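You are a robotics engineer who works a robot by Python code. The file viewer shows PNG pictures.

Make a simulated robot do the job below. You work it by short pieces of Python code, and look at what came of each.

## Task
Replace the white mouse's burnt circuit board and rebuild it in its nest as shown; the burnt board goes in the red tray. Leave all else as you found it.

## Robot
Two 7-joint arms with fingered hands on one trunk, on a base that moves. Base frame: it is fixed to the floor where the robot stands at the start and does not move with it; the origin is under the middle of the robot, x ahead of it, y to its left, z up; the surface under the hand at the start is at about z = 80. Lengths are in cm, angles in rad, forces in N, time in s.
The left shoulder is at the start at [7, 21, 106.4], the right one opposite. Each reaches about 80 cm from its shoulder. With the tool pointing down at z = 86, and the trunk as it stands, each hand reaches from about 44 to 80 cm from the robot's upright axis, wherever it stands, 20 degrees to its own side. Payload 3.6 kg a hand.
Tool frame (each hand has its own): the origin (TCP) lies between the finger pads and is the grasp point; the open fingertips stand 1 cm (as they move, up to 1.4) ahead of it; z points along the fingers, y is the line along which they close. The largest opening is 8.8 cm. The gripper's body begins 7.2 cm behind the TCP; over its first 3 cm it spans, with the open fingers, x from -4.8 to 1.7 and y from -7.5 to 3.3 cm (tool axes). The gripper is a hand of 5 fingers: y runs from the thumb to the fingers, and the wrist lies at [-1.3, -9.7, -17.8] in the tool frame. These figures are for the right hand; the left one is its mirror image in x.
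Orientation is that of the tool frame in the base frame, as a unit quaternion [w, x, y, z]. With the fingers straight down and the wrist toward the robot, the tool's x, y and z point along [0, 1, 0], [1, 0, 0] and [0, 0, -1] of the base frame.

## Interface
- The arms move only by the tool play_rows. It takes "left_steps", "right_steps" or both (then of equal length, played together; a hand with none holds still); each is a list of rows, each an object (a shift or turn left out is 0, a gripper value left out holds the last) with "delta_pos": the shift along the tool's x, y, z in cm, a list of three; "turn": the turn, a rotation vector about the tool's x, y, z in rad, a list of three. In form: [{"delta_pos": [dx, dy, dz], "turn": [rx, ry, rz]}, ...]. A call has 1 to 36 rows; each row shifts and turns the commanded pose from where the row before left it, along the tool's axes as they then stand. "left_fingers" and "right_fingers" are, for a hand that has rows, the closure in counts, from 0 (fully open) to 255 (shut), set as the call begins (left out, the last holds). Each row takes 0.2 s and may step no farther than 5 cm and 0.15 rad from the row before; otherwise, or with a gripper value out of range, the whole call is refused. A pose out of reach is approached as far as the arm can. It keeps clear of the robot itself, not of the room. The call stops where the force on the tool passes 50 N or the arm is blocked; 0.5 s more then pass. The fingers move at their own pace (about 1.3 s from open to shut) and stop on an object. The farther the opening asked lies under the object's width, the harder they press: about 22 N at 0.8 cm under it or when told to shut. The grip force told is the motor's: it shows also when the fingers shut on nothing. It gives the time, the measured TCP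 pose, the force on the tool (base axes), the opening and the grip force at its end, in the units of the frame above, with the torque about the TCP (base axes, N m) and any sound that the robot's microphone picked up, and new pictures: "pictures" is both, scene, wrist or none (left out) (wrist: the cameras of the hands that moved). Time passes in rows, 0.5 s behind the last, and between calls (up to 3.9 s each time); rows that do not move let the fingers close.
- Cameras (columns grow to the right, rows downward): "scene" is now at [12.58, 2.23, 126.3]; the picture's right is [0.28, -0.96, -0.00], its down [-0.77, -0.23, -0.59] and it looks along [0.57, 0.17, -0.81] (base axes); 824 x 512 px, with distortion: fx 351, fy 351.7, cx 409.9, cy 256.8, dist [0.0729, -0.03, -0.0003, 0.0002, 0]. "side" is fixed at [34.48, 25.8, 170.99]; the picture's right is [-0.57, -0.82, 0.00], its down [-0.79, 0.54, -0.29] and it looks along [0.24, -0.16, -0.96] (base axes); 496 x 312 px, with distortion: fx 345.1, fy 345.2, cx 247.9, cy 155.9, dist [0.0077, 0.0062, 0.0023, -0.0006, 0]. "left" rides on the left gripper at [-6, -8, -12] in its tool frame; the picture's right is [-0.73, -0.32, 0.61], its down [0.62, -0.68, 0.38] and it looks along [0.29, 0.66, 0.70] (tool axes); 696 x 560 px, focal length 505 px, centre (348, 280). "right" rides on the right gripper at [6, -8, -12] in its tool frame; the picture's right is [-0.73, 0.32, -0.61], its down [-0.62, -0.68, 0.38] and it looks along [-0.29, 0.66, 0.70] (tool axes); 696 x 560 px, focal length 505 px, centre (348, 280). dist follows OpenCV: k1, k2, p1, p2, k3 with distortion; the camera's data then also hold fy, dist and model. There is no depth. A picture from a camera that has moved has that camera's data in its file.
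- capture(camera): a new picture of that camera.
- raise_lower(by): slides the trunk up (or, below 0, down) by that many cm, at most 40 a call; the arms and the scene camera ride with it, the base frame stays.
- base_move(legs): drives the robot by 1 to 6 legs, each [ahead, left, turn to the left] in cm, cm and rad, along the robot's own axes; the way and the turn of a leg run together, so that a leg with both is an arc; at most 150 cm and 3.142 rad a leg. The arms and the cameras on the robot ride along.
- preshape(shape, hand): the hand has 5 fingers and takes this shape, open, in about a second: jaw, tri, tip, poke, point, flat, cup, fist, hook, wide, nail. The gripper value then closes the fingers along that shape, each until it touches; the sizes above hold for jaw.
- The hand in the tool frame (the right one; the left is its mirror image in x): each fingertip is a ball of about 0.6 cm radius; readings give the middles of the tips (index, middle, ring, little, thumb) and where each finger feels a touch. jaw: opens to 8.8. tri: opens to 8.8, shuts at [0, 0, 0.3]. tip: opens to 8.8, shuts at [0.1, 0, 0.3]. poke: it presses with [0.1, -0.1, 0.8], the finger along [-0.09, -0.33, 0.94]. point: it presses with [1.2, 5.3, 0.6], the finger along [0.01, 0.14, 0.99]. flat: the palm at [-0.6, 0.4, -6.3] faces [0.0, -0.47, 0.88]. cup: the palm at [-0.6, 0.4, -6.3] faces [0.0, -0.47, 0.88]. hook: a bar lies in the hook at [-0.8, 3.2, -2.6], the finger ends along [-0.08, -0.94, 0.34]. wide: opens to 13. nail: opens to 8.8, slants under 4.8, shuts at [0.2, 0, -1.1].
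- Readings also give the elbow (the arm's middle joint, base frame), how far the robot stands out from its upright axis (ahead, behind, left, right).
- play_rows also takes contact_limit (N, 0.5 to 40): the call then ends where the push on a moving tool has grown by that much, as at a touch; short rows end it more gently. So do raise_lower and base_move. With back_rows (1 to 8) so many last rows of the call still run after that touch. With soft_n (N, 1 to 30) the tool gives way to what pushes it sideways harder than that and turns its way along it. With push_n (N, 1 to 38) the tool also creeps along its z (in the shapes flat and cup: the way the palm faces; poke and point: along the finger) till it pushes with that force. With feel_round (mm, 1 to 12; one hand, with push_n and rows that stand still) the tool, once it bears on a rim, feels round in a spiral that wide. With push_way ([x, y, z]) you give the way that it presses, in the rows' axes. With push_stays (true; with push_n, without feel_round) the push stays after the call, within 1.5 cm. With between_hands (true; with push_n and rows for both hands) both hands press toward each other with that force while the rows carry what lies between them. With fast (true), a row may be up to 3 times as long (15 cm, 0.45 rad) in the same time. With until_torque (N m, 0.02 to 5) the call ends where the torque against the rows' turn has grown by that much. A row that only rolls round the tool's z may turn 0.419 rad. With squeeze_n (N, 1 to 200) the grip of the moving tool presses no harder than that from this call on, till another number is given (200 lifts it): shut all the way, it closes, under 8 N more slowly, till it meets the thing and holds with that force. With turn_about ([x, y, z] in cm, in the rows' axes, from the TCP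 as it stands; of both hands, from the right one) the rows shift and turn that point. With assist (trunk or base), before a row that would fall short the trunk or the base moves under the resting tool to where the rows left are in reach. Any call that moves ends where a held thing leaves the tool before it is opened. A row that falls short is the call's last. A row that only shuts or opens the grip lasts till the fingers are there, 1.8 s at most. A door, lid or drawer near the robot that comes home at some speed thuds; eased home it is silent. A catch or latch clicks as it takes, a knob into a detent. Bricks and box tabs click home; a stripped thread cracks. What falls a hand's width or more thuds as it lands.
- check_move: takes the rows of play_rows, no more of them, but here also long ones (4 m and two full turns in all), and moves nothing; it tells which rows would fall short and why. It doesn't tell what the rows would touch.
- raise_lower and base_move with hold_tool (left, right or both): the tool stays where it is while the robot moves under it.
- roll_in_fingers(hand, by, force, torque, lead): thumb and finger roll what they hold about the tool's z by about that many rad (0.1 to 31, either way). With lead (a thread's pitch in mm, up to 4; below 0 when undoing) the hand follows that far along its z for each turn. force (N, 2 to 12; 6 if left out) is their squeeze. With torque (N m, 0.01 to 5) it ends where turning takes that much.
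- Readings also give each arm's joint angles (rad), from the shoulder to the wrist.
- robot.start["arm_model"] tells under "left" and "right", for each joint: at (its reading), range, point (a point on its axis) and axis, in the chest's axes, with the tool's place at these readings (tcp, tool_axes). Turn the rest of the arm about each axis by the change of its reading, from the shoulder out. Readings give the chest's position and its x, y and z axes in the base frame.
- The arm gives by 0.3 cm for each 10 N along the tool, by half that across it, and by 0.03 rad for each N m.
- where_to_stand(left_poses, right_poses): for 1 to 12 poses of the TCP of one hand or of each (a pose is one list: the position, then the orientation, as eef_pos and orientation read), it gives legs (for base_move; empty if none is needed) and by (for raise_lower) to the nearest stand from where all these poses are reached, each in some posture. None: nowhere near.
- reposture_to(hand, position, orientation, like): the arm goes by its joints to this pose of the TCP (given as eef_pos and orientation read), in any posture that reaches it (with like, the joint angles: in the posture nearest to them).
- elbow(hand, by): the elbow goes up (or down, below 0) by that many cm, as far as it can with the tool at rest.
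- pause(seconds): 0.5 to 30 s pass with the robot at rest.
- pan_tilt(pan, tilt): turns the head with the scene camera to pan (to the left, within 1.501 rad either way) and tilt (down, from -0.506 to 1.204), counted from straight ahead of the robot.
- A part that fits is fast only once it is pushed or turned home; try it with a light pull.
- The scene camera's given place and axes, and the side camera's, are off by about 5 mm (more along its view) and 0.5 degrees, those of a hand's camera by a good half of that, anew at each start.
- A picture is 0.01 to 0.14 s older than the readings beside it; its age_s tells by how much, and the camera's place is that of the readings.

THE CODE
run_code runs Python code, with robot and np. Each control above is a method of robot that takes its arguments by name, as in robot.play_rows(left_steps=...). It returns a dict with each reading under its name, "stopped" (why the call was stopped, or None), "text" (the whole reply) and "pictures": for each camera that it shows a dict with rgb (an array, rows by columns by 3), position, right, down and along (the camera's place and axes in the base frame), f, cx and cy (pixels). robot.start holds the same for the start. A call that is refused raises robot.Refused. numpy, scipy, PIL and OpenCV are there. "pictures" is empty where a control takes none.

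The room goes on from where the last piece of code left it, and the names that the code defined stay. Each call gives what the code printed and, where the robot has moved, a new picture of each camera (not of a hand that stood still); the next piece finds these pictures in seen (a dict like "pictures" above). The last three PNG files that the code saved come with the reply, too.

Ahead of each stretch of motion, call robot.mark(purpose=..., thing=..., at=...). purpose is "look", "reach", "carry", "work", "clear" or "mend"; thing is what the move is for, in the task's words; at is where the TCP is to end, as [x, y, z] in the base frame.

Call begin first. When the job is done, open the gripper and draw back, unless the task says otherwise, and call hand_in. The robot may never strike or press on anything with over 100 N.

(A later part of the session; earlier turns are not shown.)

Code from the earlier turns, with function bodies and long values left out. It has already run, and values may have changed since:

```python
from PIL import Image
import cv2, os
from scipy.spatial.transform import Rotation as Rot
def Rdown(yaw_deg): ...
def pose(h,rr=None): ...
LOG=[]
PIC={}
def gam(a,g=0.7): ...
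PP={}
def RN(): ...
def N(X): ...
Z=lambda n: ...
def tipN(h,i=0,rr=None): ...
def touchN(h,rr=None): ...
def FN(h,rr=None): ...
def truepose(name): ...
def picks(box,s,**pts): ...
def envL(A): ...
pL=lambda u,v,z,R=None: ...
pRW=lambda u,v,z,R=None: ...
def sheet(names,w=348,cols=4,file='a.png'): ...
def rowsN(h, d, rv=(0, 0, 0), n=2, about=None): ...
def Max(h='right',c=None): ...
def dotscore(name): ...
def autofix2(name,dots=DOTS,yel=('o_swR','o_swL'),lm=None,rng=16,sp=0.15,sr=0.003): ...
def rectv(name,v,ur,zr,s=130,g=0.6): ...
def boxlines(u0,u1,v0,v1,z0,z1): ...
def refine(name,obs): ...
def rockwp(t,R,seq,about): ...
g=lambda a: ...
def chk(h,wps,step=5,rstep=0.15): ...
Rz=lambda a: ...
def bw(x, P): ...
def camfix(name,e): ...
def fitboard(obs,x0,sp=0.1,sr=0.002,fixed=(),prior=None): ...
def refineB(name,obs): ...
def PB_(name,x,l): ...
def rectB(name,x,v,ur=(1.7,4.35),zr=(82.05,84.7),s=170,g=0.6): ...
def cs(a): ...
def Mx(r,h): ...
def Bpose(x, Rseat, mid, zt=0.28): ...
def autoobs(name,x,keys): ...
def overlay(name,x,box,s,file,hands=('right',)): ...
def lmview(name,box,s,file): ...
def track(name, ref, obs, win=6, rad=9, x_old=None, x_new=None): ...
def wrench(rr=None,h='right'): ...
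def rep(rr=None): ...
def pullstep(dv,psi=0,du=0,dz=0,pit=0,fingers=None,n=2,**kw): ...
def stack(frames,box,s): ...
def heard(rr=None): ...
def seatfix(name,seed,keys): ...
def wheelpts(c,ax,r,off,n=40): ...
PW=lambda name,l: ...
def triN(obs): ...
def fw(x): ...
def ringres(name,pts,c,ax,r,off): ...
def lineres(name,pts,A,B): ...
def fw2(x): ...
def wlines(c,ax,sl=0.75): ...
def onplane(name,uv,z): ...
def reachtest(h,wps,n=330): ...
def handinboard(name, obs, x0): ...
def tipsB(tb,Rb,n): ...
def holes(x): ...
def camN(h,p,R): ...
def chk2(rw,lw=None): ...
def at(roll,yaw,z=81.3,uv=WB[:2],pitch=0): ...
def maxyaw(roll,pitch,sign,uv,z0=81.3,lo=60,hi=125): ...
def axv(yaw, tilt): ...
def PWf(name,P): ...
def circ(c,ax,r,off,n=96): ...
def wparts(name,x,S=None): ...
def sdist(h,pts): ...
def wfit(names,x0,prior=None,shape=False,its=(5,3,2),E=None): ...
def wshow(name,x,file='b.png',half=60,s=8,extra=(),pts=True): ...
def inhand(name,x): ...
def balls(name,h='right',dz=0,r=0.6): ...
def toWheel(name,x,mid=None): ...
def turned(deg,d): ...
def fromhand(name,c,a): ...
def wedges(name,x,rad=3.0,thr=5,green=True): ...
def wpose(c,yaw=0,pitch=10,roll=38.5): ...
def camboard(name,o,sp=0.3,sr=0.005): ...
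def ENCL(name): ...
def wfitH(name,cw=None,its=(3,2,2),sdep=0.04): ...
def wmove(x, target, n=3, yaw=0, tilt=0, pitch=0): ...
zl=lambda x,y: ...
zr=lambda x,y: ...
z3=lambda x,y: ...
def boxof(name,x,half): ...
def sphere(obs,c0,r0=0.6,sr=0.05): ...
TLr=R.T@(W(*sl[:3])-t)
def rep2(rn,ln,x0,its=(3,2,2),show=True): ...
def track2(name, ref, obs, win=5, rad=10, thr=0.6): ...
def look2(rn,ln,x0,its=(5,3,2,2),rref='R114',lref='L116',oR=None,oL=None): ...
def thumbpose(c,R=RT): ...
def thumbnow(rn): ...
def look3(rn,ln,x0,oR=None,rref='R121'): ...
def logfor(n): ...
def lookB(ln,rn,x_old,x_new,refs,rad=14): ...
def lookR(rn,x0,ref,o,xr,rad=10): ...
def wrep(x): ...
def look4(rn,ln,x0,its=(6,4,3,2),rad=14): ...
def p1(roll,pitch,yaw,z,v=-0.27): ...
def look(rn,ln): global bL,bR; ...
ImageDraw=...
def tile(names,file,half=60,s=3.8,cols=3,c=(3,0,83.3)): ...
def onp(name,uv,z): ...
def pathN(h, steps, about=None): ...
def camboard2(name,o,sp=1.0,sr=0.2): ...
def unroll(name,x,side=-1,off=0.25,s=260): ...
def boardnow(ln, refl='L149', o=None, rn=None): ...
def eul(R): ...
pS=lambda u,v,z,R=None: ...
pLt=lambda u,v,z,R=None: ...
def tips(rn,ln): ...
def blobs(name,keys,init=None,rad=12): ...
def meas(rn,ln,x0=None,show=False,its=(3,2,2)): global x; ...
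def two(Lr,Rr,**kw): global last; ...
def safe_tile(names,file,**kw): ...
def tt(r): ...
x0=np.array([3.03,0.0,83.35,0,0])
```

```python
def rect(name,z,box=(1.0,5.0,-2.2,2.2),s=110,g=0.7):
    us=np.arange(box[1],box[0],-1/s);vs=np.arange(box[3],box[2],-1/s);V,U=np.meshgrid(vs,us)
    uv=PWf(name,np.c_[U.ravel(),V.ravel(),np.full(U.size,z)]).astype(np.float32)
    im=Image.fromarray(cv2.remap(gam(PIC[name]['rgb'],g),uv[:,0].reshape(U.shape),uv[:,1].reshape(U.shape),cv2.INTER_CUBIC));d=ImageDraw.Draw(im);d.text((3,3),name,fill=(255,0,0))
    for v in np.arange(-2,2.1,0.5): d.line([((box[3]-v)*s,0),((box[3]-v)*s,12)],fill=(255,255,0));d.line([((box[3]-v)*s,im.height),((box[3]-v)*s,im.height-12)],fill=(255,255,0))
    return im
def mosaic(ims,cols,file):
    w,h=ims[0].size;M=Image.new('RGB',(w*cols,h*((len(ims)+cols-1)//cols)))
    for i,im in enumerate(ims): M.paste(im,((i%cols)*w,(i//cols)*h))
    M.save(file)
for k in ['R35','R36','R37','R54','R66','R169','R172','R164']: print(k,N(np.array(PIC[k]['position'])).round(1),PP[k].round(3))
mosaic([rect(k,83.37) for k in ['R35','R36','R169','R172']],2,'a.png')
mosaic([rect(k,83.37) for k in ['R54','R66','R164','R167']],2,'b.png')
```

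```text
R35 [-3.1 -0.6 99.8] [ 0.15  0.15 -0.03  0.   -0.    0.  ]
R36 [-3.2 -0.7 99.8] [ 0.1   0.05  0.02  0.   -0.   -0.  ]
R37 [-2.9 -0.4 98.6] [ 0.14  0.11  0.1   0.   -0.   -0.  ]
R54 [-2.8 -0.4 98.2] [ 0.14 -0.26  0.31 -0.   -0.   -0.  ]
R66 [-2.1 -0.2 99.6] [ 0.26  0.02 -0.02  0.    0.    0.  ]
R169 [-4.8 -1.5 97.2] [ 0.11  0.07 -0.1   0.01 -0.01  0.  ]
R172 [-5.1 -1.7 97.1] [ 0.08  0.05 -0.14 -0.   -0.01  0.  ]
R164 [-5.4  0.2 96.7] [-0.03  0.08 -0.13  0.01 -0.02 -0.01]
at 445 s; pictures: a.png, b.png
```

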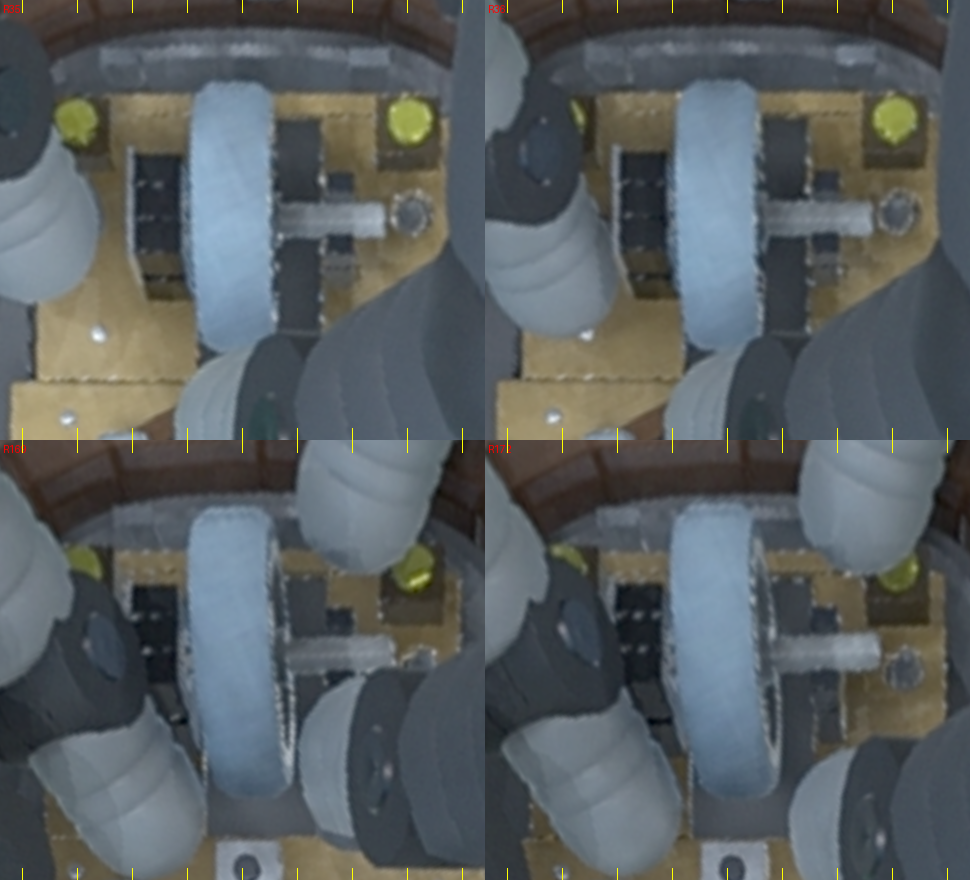

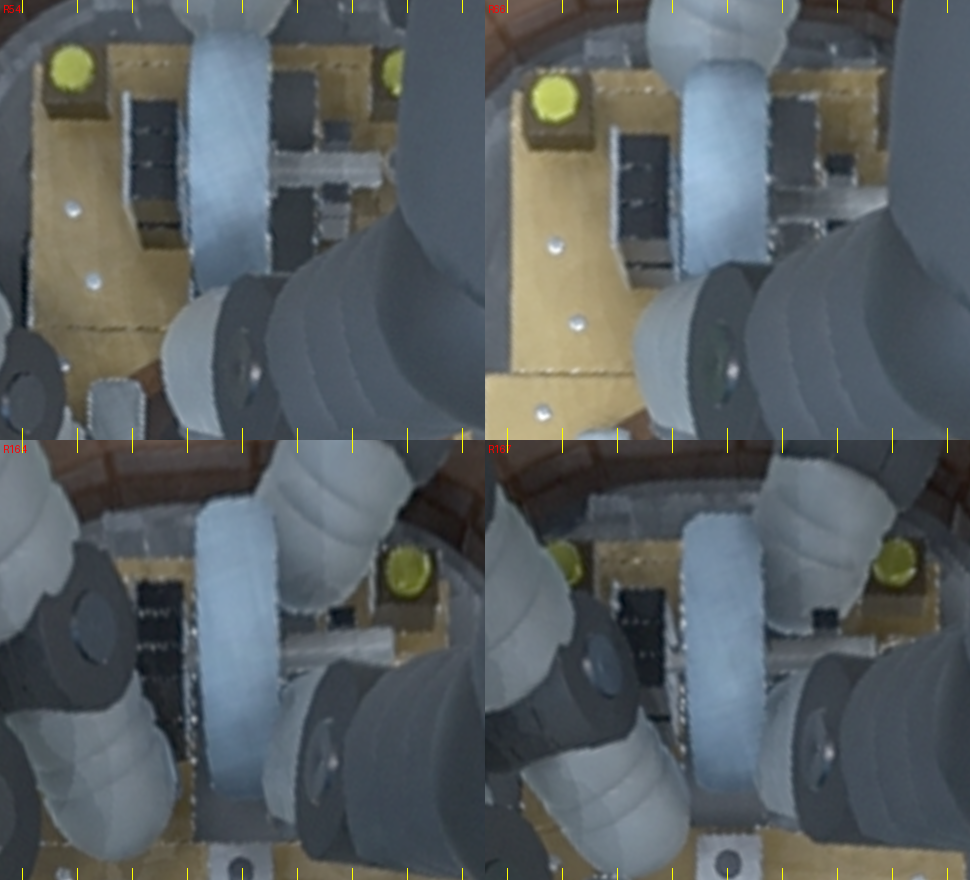

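```python
for names in (['R35','L37'],['R36','L38'],['R35','R20'],['R66','L70'],['R54','L58'],['R35','L30'],['R36','R34','L30','L38']):
    try:
        print(names,end=' ');y=wfit(names,np.array([3.03,0.06,83.35,0,0]),its=(4,3,2,2));wrep(y)
    except Exception as e: print('err',e)
xo=np.array([3.03,0.06,83.35,0,0]);xn=np.array([3.03,-0.02,83.35,1.2,-1.5])
mosaic([unroll('R20',xo,-1),unroll('R34',xo,-1),unroll('L30',xo,-1),unroll('L38',xo,1),unroll('L58',xo,1),unroll('L165',xn,1),unroll('L171',xn,1),unroll('L174',xn,1)],4,'a.png')
```

```text
['R35', 'L37'] wheel [ 3.    0.07 83.37 -0.01  0.27] sd [0.   0.   0.01 0.2  0.22] rms px 0.44 {'R35': {'t': 70, 'l': 54, 's': 0}, 'L37': {'t': 67, 'l': 17, 's': 0}}
  tip [ 3.    0.8  83.38] end [ 3.   -1.29 83.37] at fork [ 3.   -0.85 83.37]
['R36', 'L38'] wheel [ 3.07  0.06 83.24 -0.36 -0.89] sd [0.01 0.   0.01 0.21 0.27] rms px 0.48 {'R36': {'t': 65, 'l': 53, 's': 0}, 'L38': {'t': 39, 'l': 16, 's': 0}}
  tip [ 3.08  0.79 83.23] end [ 3.06 -1.3  83.26] at fork [ 3.07 -0.85 83.25]
['R35', 'R20'] wheel [ 3.03  0.07 83.33 -0.55  0.44] sd [0.   0.   0.01 0.26 0.28] rms px 0.52 {'R35': {'t': 71, 'l': 54, 's': 2}, 'R20': {'t': 66, 'l': 3, 's': 0}}
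  tip [ 3.04  0.8  83.33] end [ 3.02 -1.29 83.32] at fork [ 3.02 -0.85 83.32]
['R66', 'L70'] wheel [ 3.14 -0.01 83.27  0.7  -2.7 ] sd [0.01 0.   0.01 0.28 0.25] rms px 0.66 {'R66': {'t': 45, 'l': 40, 's': 2}, 'L70': {'t': 43, 'l': 11, 's': 0}}
  tip [ 3.13  0.72 83.24] end [ 3.16 -1.37 83.33] at fork [ 3.15 -0.85 83.31]
['R54', 'L58'] wheel [ 3.07  0.09 83.41 -0.05 -0.16] sd [0.01 0.   0.02 0.21 0.21] rms px 0.66 {'R54': {'t': 49, 'l': 9, 's': 15}, 'L58': {'t': 32, 'l': 8, 's': 0}}
  tip [ 3.07  0.82 83.41] end [ 3.07 -1.26 83.41] at fork [ 3.07 -0.85 83.41]
['R35', 'L30'] wheel [ 3.03  0.06 83.33 -0.43  0.24] sd [0.01 0.   0.01 0.16 0.16] rms px 0.51 {'R35': {'t': 71, 'l': 54, 's': 1}, 'L30': {'t': 85, 'l': 30, 's': 0}}
  tip [ 3.04  0.79 83.33] end [ 3.02 -1.29 83.32] at fork [ 3.03 -0.85 83.32]
['R36', 'R34', 'L30', 'L38'] wheel [ 3.04  0.07 83.33 -0.13  0.14] sd [0.   0.   0.   0.16 0.14] rms px 0.57 {'R36': {'t': 71, 'l': 54, 's': 0}, 'R34': {'t': 68, 'l': 4, 's': 0}, 'L30': {'t': 86, 'l': 29, 's': 0}, 'L38': {'t': 43, 'l': 15, 's': 0}}
  tip [ 3.04  0.8  83.33] end [ 3.04 -1.29 83.32] at fork [ 3.04 -0.85 83.32]
at 445 s; pictures: a.png
```

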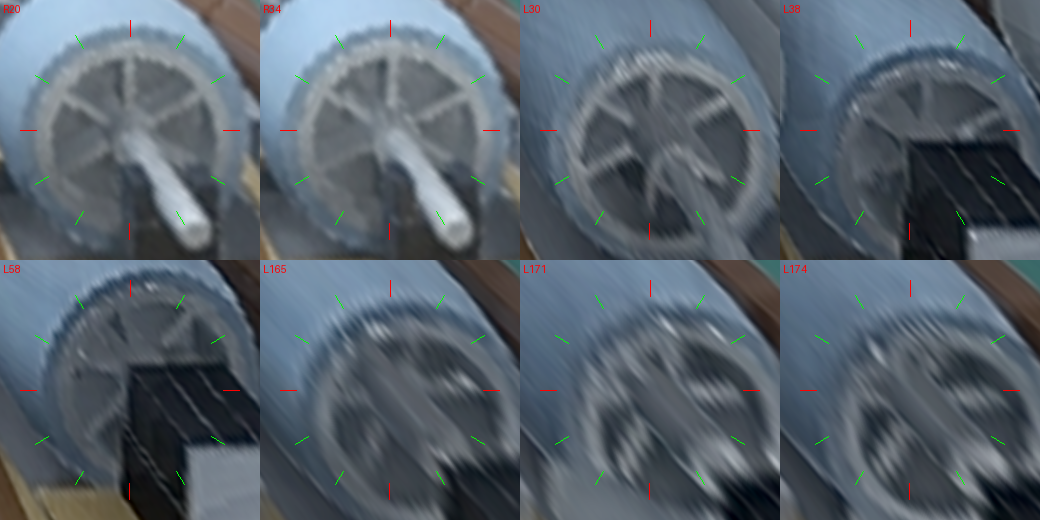

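```python
camboard('R174',picks((160,257),4.6,dpi=(488,730),l2=(257,633),hL=(101,858),swR=(860,484),icRR=(493,1003)))
camboard('L176',picks((288,262),4.6,dpi=(549,587),s2=(696,605),s3=(973,713),s4=(820,551),hL=(362,902),swR=(608,293),icRR=(768,714)))
x=rep2('R174','L176',np.array([3.0,-0.25,83.25,3,-12]),its=(6,4,3,2),show=True);wrep(x)
ims=[unroll('R174',x,-1)]+[unroll(k,xo,1) for k in ['L36','L37','L38','L39','L40','L46','L47','L55','L56','L57','L58','L59','L70','L71','L82']]
mosaic(ims,4,'c.png')
```

```text
R174 [-0.23  0.19 -0.11] [-0.42 -0.66  1.04] {'dpi': [-0.0, 0.0], 'l2': [0.1, 0.1], 'hL': [0.1, -0.1], 'swR': [0.0, -0.3], 'icRR': [-0.2, 0.1]}
L176 [ 0.03  0.25 -0.31] [-0.56 -0.01  0.66] {'dpi': [-0.1, -0.1], 's2': [0.4, -0.3], 's3': [-0.2, 0.1], 's4': [0.3, 0.1], 'hL': [0.1, 0.1], 'swR': [-0.1, 0.0], 'icRR': [-0.2, -0.0]}
wheel [  3.05  -0.21  83.2    1.38 -11.93] sd [0.01 0.   0.01 0.19 0.18] rms px 0.4 {'R174': {'t': 62, 'l': 46, 's': 4}, 'L176': {'t': 64, 'l': 43, 's': 3}}
 tip-hole [-0.01 -0.02 -0.25] at fork [ 3.06 -0.85 83.34] inhand (array([0.72, 0.06, 1.07]), array([ 0.78, -0.02,  0.63]))
  tip [ 3.03  0.51 83.05] end [ 3.08 -1.53 83.48] at fork [ 3.06 -0.85 83.34]
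at 445 s; pictures: a.png, b.png, c.png
```

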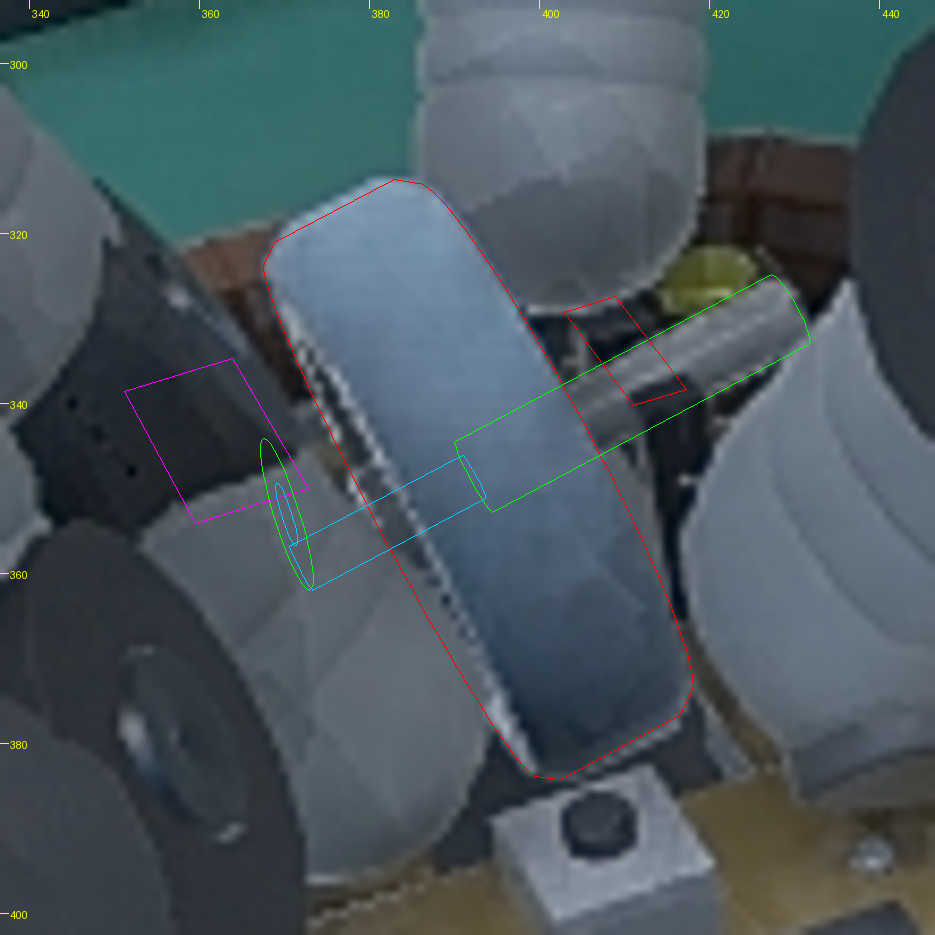

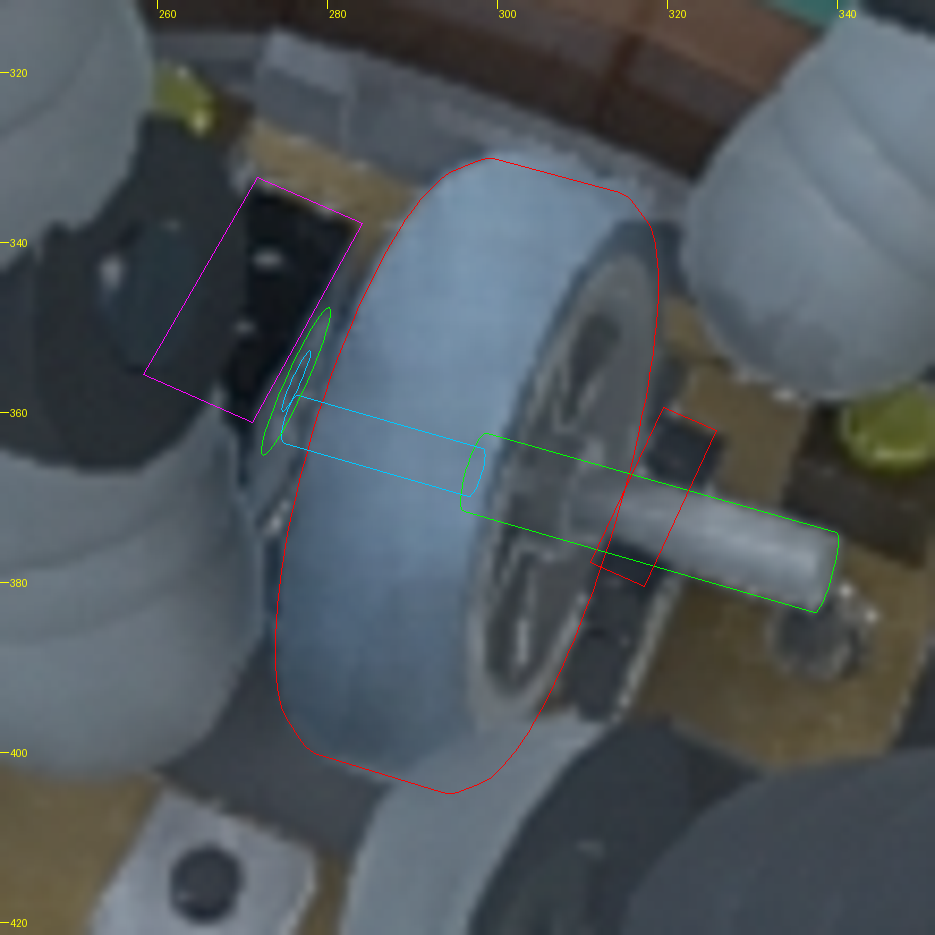

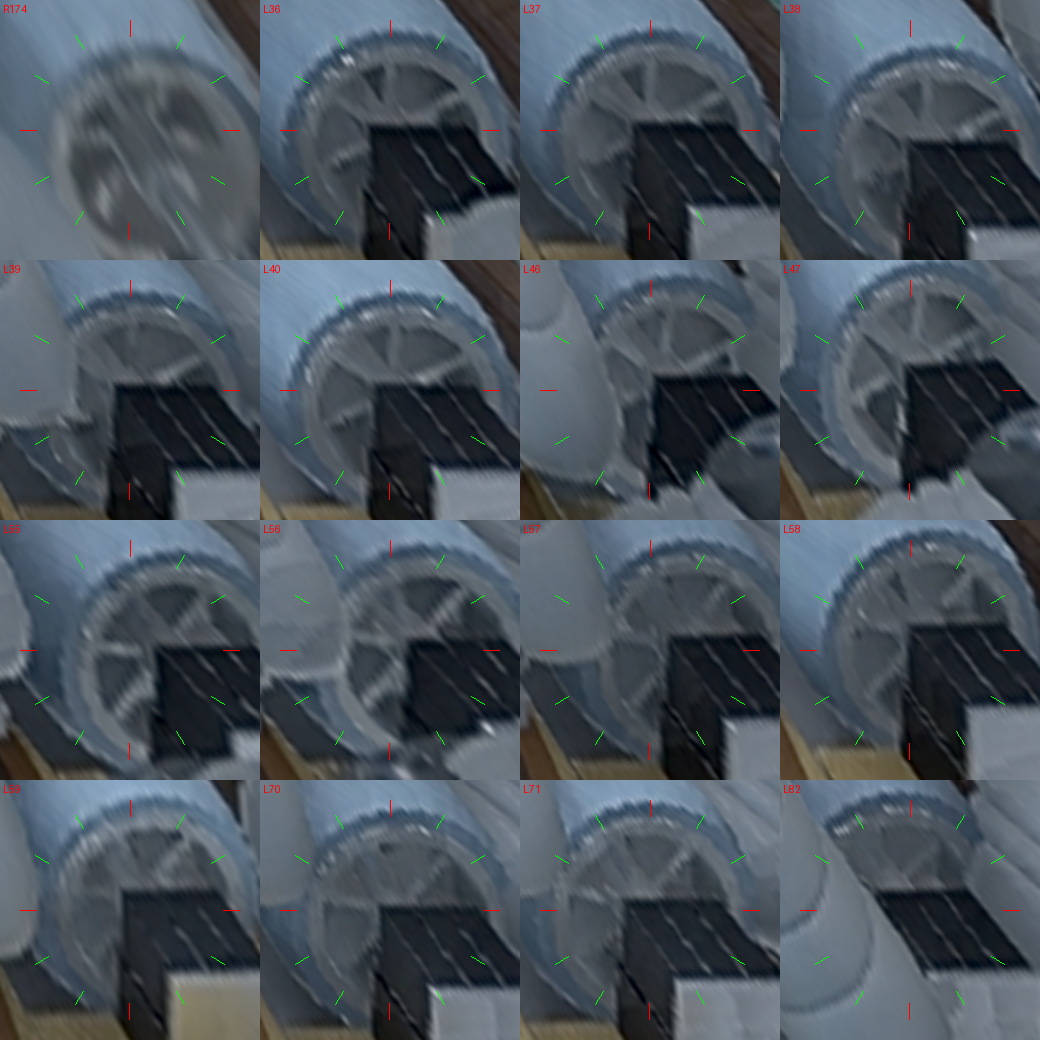

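```python
def rw_angles(R):
    M=RN().T@R@Rdown(0).T
    y,p,r=Rot.from_matrix(M).as_euler('ZYX',degrees=True);return np.round([r,p,y],1)
for i in range(214,len(LOG)):
    r=LOG[i];t,R=pose('right',r);tl,Rl=pose('left',r)
    print(i,'R',N(t).round(2),rw_angles(R),'gap',r['right_finger_gap'],'F',FN('right',r).round(1),'I',tipN('right',0,r).round(2),'T',tipN('right',4,r).round(2),'| Ltip',tipN('left',0,r).round(2),FN('left',r).round(0))
    print('      ',touchN('right',r))
for k in range(157,170):
    n='R%d'%k
    t,R=truepose(n);tp=PIC[n]['right_tips'];t0,R0=PIC[n]['right_pose']
    print(n,'read',N(t0).round(2),'true',N(t).round(2),rw_angles(R),[N(t+R@(np.array(tp[i])+[0.02,-0.11,0])).round(2).tolist() for i in (0,4)])
```

```text
214 R [ 3.25  0.16 84.38] [-4.1  1.2 79.2] gap 2.64 F [0.2 0.1 0.2] I [ 3.64  2.01 84.01] T [ 3.04 -1.77 84.24] | Ltip [-0.57  7.54 86.92] [ 0. -0.  0.]
       []
215 R [ 2.89 -1.75 85.42] [30.2 -8.1 -0.2] gap 1.92 F [ 0.5 -0.8  0.4] I [ 4.41 -1.55 85.43] T [ 1.31 -1.48 84.96] | Ltip [ 2.72  2.26 84.32] [ 0.  0. -0.]
       []
216 R [ 2.72 -1.47 83.69] [30.  -8.  -0.1] gap 1.33 F [-0.   0.2  1. ] I [ 3.89 -1.32 83.57] T [ 1.54 -1.37 83.39] | Ltip [ 3.02  1.82 83.12] [-1.  0.  7.]
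       [(4, [1.41, -1.4, 82.51], [-0.13, -0.03, -0.89])]
217 R [ 3.13 -1.61 84.21] [30.  -8.  -0.1] gap 1.26 F [ 0.6 -0.2 -0.3] I [ 4.3  -1.46 84.09] T [ 1.9  -1.44 83.74] | Ltip [ 3.06  1.75 83.06] [-1.  1.  7.]
       []
218 R [ 3.73 -1.37 84.47] [30.  -8.  -0.1] gap 1.27 F [-0.5  0.5  1.2] I [ 4.89 -1.22 84.35] T [ 2.49 -1.19 84.  ] | Ltip [ 3.21  1.52 83.1 ] [-1.  5.  7.]
       []
219 R [ 2.98 -1.9  84.47] [30.  -8.2  0. ] gap 1.27 F [-1.   1.5  0.2] I [ 4.15 -1.74 84.35] T [ 1.75 -1.73 83.99] | Ltip [ 3.21  1.5  83.16] [1. 3. 8.]
       []
220 R [ 2.39 -1.99 84.35] [30.  -8.  -0.1] gap 0.64 F [-0.5  0.2  0.3] I [ 3.04 -1.71 84.21] T [ 1.74 -1.89 84.11] | Ltip [ 3.23  1.5  83.15] [0. 3. 6.]
       []
221 R [ 2.28 -1.93 84.02] [30.  -8.  -0.1] gap 0.7 F [-0.2 -0.7  0.3] I [ 3.2  -1.65 83.93] T [ 1.42 -1.83 83.71] | Ltip [ 3.19  1.49 83.13] [0. 2. 4.]
       [(0, [3.16, -1.41, 83.53], [-0.03, 0.24, -0.4])]
222 R [ 2.23 -1.88 83.91] [30.  -8.  -0.1] gap 0.74 F [ 0.2 -1.4  1.1] I [ 3.15 -1.59 83.82] T [ 1.37 -1.78 83.6 ] | Ltip [ 3.1   1.42 83.06] [1. 4. 6.]
       [(0, [3.11, -1.37, 83.4], [-0.04, 0.23, -0.42])]
223 R [ 3.03 -1.36 83.92] [29.9 -3.4 -0.1] gap 0.73 F [-0.  -2.5  3.3] I [ 3.94 -1.07 83.76] T [ 2.15 -1.26 83.68] | Ltip [ 3.13  1.43 83.21] [-1.  4.  7.]
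       [(0, [3.98, -1.13, 83.12], [0.04, -0.06, -0.63])]
224 R [ 3.12 -1.   83.67] [30.  -8.3 -0.3] gap 0.61 F [-0.5 -3.   1.5] I [ 4.06 -0.66 83.53] T [ 2.14 -0.96 83.38] | Ltip [ 3.15  1.51 83.12] [ 2.  5. 10.]
       [(0, [4.14, -0.35, 83.34], [0.08, 0.31, -0.19]), (4, [2.35, -0.8, 82.85], [0.21, 0.16, -0.54])]
225 R [ 3.16 -0.73 83.74] [29.7 -4.2 -5.2] gap 0.49 F [ -2.9 -14.4   6.2] I [ 4.03 -0.5  83.52] T [ 2.13 -0.72 83.32] | Ltip [ 3.07  1.63 83.19] [ 5. 13.  9.]
       [(0, [4.05, -0.25, 83.55], [0.02, 0.25, 0.03]), (4, [2.27, -0.66, 83.01], [0.14, 0.05, -0.31])]
226 R [ 3.15 -0.42 83.73] [29.6 -3.1 -9.1] gap 0.9 F [ -5.8 -21.5   9.3] I [ 4.09 -0.27 83.59] T [ 2.2  -0.68 83.36] | Ltip [ 1.87  1.14 83.23] [ 6. 18.  8.]
       [(0, [4.14, 0.02, 83.4], [0.05, 0.29, -0.19]), (4, [2.27, -0.41, 83.04], [0.07, 0.27, -0.32])]
227 R [ 3.09 -0.39 83.71] [ 27.7   5.2 -13.4] gap 0.77 F [ -4.  -23.4  15. ] I [ 4.01 -0.31 83.43] T [ 2.19 -0.62 83.41] | Ltip [ 1.62  1.   83.38] [-4.  6.  4.]
       [(0, [3.93, -0.16, 83.32], [-0.08, 0.14, -0.11]), (4, [2.18, -0.46, 83.04], [-0.01, 0.17, -0.37])]
228 R [ 3.16 -0.23 83.57] [ 27.5   5.7 -17.4] gap 0.79 F [ -8.9 -34.3  15.7] I [ 4.08 -0.21 83.29] T [ 2.28 -0.55 83.19] | Ltip [ 1.63  0.95 83.19] [-2.  2.  6.]
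       [(0, [4.05, -0.06, 83.24], [-0.04, 0.16, -0.04]), (4, [2.22, -0.38, 82.79], [-0.06, 0.17, -0.4])]
229 R [ 3.15 -0.61 83.57] [28.   5.4 -4.4] gap 0.72 F [ 0.8 -6.8  6.7] I [ 3.93 -0.44 83.26] T [ 2.19 -0.62 83.38] | Ltip [ 1.73  1.02 83.36] [-3. -3. 10.]
       [(0, [3.91, -0.29, 82.96], [-0.02, 0.15, -0.3]), (4, [2.43, -0.43, 83.31], [0.24, 0.19, -0.07])]
230 R [ 3.34 -0.81 83.61] [28.1  5.3 -0.1] gap 0.82 F [0.8 1.5 2.6] I [ 4.11 -0.58 83.31] T [ 2.38 -0.89 83.41] | Ltip [ 1.72  1.03 83.36] [-3. -5. 11.]
       [(0, [4.08, -0.37, 82.88], [-0.03, 0.22, -0.43]), (4, [2.91, -0.81, 83.38], [0.53, 0.08, -0.04])]
231 R [ 3.34 -1.12 83.98] [28.2 -0.3 -0.1] gap 1.11 F [-0.  -0.3 -0.4] I [ 4.44 -0.8  83.68] T [ 2.02 -1.03 83.76] | Ltip [ 1.72  1.03 83.36] [-4. -4. 11.]
       []
232 R [ 2.93 -0.84 83.87] [28.2 -0.3 -0.1] gap 1.45 F [-0.1 -0.6 -0.1] I [ 3.9  -0.68 83.67] T [ 2.07 -0.79 83.67] | Ltip [ 1.69  1.26 83.32] [-4. -3. 11.]
       [(0, [3.5, -0.5, 83.57], [-0.4, 0.18, -0.1]), (4, [2.03, -0.15, 83.64], [-0.04, 0.64, -0.03])]
233 R [ 3.04 -1.14 83.82] [28.2 -0.3 -0.1] gap 1.88 F [-0.1  0.6  0.1] I [ 4.55 -1.03 83.54] T [ 1.51 -1.02 83.65] | Ltip [ 1.81  1.05 83.24] [-2. -2.  7.]
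       []
234 R [ 2.93 -1.12 83.7 ] [28.2 -0.4 -0. ] gap 1.88 F [-0.   0.  -0.1] I [ 4.45 -1.01 83.42] T [ 1.41 -1.   83.53] | Ltip [ 1.74  1.   83.29] [-3.  3.  2.]
       []
235 R [ 2.96 -1.17 83.69] [28.  -0.3 -0. ] gap 1.88 F [-0.4  0.2  0. ] I [ 4.48 -1.06 83.4 ] T [ 1.43 -1.04 83.52] | Ltip [ 1.98  0.84 83.45] [-2.  0.  0.]
       []
R157 read [ 3.73 -1.37 84.47] true [ 3.67 -1.62 84.4 ] [29.7 -7.7  0.5] [[4.72, -1.44, 84.26], [2.32, -1.45, 83.92]]
R158 read [ 2.39 -1.99 84.35] true [ 2.44 -2.2  84.34] [29.9 -7.7  0.5] [[2.98, -1.89, 84.19], [1.68, -2.09, 84.09]]
R159 read [ 2.28 -1.93 84.02] true [ 2.29 -2.11 84.05] [30.2 -8.3  0.6] [[3.1, -1.8, 83.96], [1.33, -2.01, 83.73]]
R160 read [ 2.23 -1.88 83.91] true [ 2.22 -2.07 83.88] [29.9 -8.1  0.5] [[3.03, -1.76, 83.79], [1.26, -1.96, 83.57]]
R161 read [ 3.03 -1.36 83.92] true [ 3.08 -1.51 83.86] [29.6 -3.4  0.7] [[3.88, -1.19, 83.7], [2.09, -1.41, 83.63]]
R162 read [ 3.12 -1.   83.67] true [ 3.09 -1.22 83.73] [29.9 -8.1  0.7] [[3.92, -0.85, 83.58], [2.0, -1.18, 83.45]]
R163 read [ 3.16 -0.73 83.74] true [ 3.15 -0.95 83.74] [29.3 -4.  -4.8] [[3.91, -0.69, 83.52], [2.01, -0.92, 83.33]]
R164 read [ 3.15 -0.42 83.73] true [ 3.09 -0.75 83.74] [ 29.1  -3.  -10.1] [[3.93, -0.58, 83.6], [2.04, -0.96, 83.38]]
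R165 read [ 3.09 -0.39 83.71] true [ 3.08 -0.69 83.69] [ 27.2   5.4 -14. ] [[3.9, -0.58, 83.43], [2.07, -0.88, 83.42]]
R166 read [ 3.16 -0.23 83.57] true [ 3.04 -0.54 83.84] [ 27.6   5.9 -17.6] [[3.87, -0.48, 83.58], [2.06, -0.81, 83.49]]
R167 read [ 3.15 -0.61 83.57] true [ 3.13 -0.92 83.61] [27.6  5.6 -4.7] [[3.81, -0.73, 83.33], [2.06, -0.9, 83.44]]
R168 read [ 3.34 -0.81 83.61] true [ 3.16 -1.1  83.55] [27.5  5.1 -0.4] [[3.82, -0.86, 83.27], [2.09, -1.16, 83.37]]
R169 read [ 3.34 -1.12 83.98] true [ 3.24 -1.41 83.89] [27.8 -0.3 -0.3] [[4.23, -1.08, 83.6], [1.81, -1.29, 83.68]]
at 445 s; pictures: none, as the robot has not moved
```

```python
for i in list(range(222,233))+list(range(126,133)):
    r=LOG[i];F,M=wrench(r);tp=np.array(r['right_fingertips'])
    print(i,'F',F.round(1),'Mmid',M.round(1),'grip',r['right_gripper_force'],'I',tp[0],'T',tp[4],'q',np.round(r['right_joint angles'],2))
am=robot.start['arm_model']['right'];print(am)
```

```text
222 F [ 0.2 -1.4  1.1] Mmid [-2.5 -2.5  1.1] grip 0.0 I [0.14 0.9  0.33] T [-0.01 -0.89  0.21] q [ 1.79  0.29 -2.1   2.17 -2.67  1.23 -0.52]
223 F [-0.  -2.5  3.3] Mmid [ 0.2 -1.9  1. ] grip 0.2 I [0.14 0.9  0.33] T [-0.01 -0.89  0.21] q [ 1.8   0.3  -2.08  2.1  -2.57  1.13 -0.57]
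224 F [-0.5 -3.   1.5] Mmid [-2.9  0.3 -1.1] grip 0.1 I [0.16 0.91 0.41] T [-0.04 -1.01  0.14] q [ 1.78  0.27 -2.1   2.12 -2.66  1.21 -0.54]
225 F [ -2.9 -14.4   6.2] Mmid [-0.3  8.7  0.4] grip 0.0 I [0.13 0.83 0.4 ] T [-0.24 -1.05  0.26] q [ 1.77  0.25 -2.05  2.08 -2.54  1.24 -0.52]
226 F [ -5.8 -21.5   9.3] Mmid [-2.8  3.8 -4.8] grip 5.1 I [0.17 0.9  0.31] T [-0.51 -0.91  0.08] q [ 1.76  0.22 -2.03  2.05 -2.49  1.3  -0.49]
227 F [ -4.  -23.4  15. ] Mmid [-3.4  4.8 -4.4] grip 4.5 I [0.17 0.9  0.31] T [-0.56 -0.79  0.13] q [ 1.75  0.22 -1.97  1.98 -2.3   1.25 -0.54]
228 F [ -8.9 -34.3  15.7] Mmid [-0.4  7.5 -9.7] grip 4.4 I [0.17 0.9  0.31] T [-0.71 -0.7   0.14] q [ 1.74  0.19 -1.96  1.95 -2.27  1.3  -0.5 ]
229 F [ 0.8 -6.8  6.7] Mmid [-6.2 -6.  -6.5] grip 5.1 I [0.09 0.79 0.31] T [-0.21 -0.94  0.21] q [ 1.76  0.28 -2.01  2.   -2.34  1.1  -0.66]
230 F [0.8 1.5 2.6] Mmid [ 1.7 -1.4 -2.7] grip 4.7 I [0.09 0.79 0.31] T [-0.21 -0.94  0.21] q [ 1.77  0.31 -2.02  2.01 -2.36  1.03 -0.73]
231 F [-0.  -0.3 -0.4] Mmid [ 3.3 -0.4  1. ] grip 0.1 I [0.14 1.1  0.42] T [-0.02 -1.32  0.23] q [ 1.77  0.31 -2.04  2.06 -2.48  1.11 -0.66]
232 F [-0.1 -0.6 -0.1] Mmid [ 4.6 -2.2 -1. ] grip 3.2 I [0.04 0.97 0.26] T [-0.05 -0.86  0.19] q [ 1.76  0.3  -2.03  2.06 -2.48  1.12 -0.66]
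126 F [ 0.7  0.1 -0.2] Mmid [ 2.6  2.6 -1.8] grip 4.4 I [0.12 1.24 0.29] T [ 0.15 -1.12  0.21] q [ 1.69  0.26 -1.95  2.01 -2.52  1.21 -0.72]
127 F [0.9 3.9 0.7] Mmid [-0.2  3.3 -1.1] grip 2.9 I [-0.01  1.22  0.35] T [ 0.26 -1.1   0.22] q [ 1.69  0.27 -1.95  2.02 -2.52  1.21 -0.72]
128 F [ 0.8 12.1  0.7] Mmid [-3.9 -0.5  2.2] grip 3.6 I [0.06 1.21 0.27] T [ 0.63 -1.15  0.23] q [ 1.7   0.31 -1.98  2.05 -2.6   1.16 -0.76]
129 F [-0.3 19.9  2. ] Mmid [-4.2 -0.8  1. ] grip 6.5 I [0.18 1.25 0.26] T [ 0.92 -0.94  0.09] q [ 1.7   0.34 -2.01  2.07 -2.66  1.1  -0.8 ]
130 F [-0.9 28.3  3.8] Mmid [-4.  -0.5  7.7] grip 7.2 I [0.15 1.42 0.29] T [ 1.16 -0.74  0.04] q [ 1.7   0.36 -2.03  2.09 -2.72  1.06 -0.83]
131 F [-2.2 32.1  4.3] Mmid [-6.6  3.  10.6] grip 8.0 I [0.04 1.37 0.42] T [ 1.46 -0.5  -0.05] q [ 1.71  0.4  -2.06  2.11 -2.8   0.98 -0.88]
132 F [-1.3 -0.7  2.4] Mmid [ 1.3  1.2 -2.4] grip 3.0 I [0.09 0.92 0.29] T [ 0.31 -0.95  0.16] q [ 1.69  0.28 -1.96  2.04 -2.53  1.21 -0.72]
{'at': [1.94657, 0.72676, -1.62577, 1.88478, -1.83923, 1.41249, -1.95651], 'range': [[-1.15192, 2.96706], [-0.40143, 2.56563], [-2.56563, 2.56563], [0.03491, 2.51327], [-2.86234, 2.86234], [-1.41372, 1.41372], [-3.00197, 3.00197]], 'point': [[6.72, -14.3, 0.02], [6.72, -21.09, 0.02], [13.11, -27.21, 2.56], [29.88, -39.31, 9.04], [36.02, -31.96, 10.91], [43.76, -13.84, 12.89], [47.09, -13.84, 8.51]], 'axis': [[0.0, -1.0, -0.0006], [0.3695, 0.0006, -0.9292], [0.6944, -0.6647, 0.2757], [-0.335, 0.0405, 0.9414], [0.3913, 0.9148, 0.0999], [-0.7376, 0.3766, -0.5605], [0.6052, 0.0004, -0.7961]], 'slides': [False, False, False, False, False, False, False], 'tcp': [53.53, -12.57, -4.85], 'tool_axes': [[0.0001, 1.0, 0.0006], [1.0, -0.0001, 0.0042], [0.0042, 0.0006, -1.0]]}
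at 445 s; pictures: none, as the robot has not moved
```

```python
def tipsB(rn,ln=None):
    tt,Rt=truepose(rn);tp=PIC[rn]['right_tips']
    out=[N(tt+Rt@(np.array(tp[i])+[0.02,-0.11,0])) for i in (0,4)]
    if ln: tl,Rl=truepose(ln);out.append(N(tl+Rl@TLr))
    return out
I0,T0,L0=tipsB('R174','L176');print(I0.round(2),T0.round(2),L0.round(2))
Iread=tipN('right',0)
d=np.array([3.07,-2.05,84.15])-I0;print('shift',d.round(2))
Rr=pathN('right',[((0,-0.3,0.8),(0,2,0),2),(d+[0,0,0.15],(0,10,0),3),(d,(0,10,0),1)],about=Iread)
dl=np.array([1.72,1.08,83.2])-L0;print('left shift',dl.round(2))
Lr=pathN('left',[((dl[0],dl[1],0),(0,0,0),2),((dl[0],dl[1],dl[2]-0.25),(0,0,0),3)])
print(robot.check_move(left_steps=Lr+Z(len(Rr)-len(Lr)),right_steps=Rr)['text'][:200])
```

```text
[ 4.39 -1.2  83.57] [ 1.35 -1.21 83.64] [ 2.4   0.7  83.39]
shift [-1.32 -0.85  0.58]
left shift [-0.68  0.38 -0.19]
every row is in reach
left fingertips at the last pose, as now bent (base frame): [[46.0, 8.7, 82.8], [46.0, 11.9, 85.3], [46.0, 13.4, 85.1], [46.2, 14.6, 84.9], [45.6, 10.6, 85.7]]
right fingertips a
at 445 s; pictures: scene, side
```

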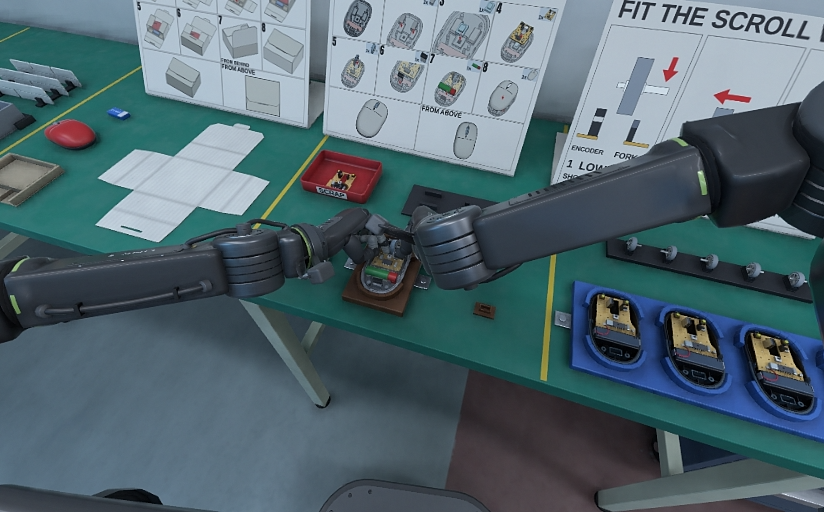

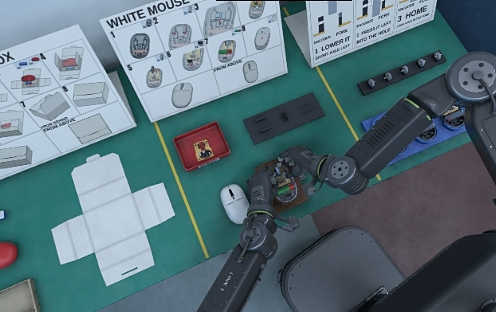

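```python
robot.mark(purpose='mend',thing='wheel: lever the short axle back into the hole and press it home',at=[float(a) for a in pose('right')[0]+RN()@d])
Lr=pathN('left',[((-0.17,0.3,0),(0,0,0),2),((-0.17,0.3,-0.42),(0,0,0),3)])
two(Lr,Rr)
look('R175','L177')
```

```text
F [ 0.3 -0.5  0. ] Mmid [2.7 2.6 0. ] gap 1.88 grip 0.1 I [ 3.26 -1.97 84.07] T [ 0.28 -1.96 84.7 ] | touch [] | L [-4.8  0.8  9. ] [] None
   left [(0, [2.59, 0.96, 82.8], [0.5, -0.1, -0.24])]
(154, 217) (295, 253)
at 447 s; pictures: scene, right, left, side, a.png, b.png
```

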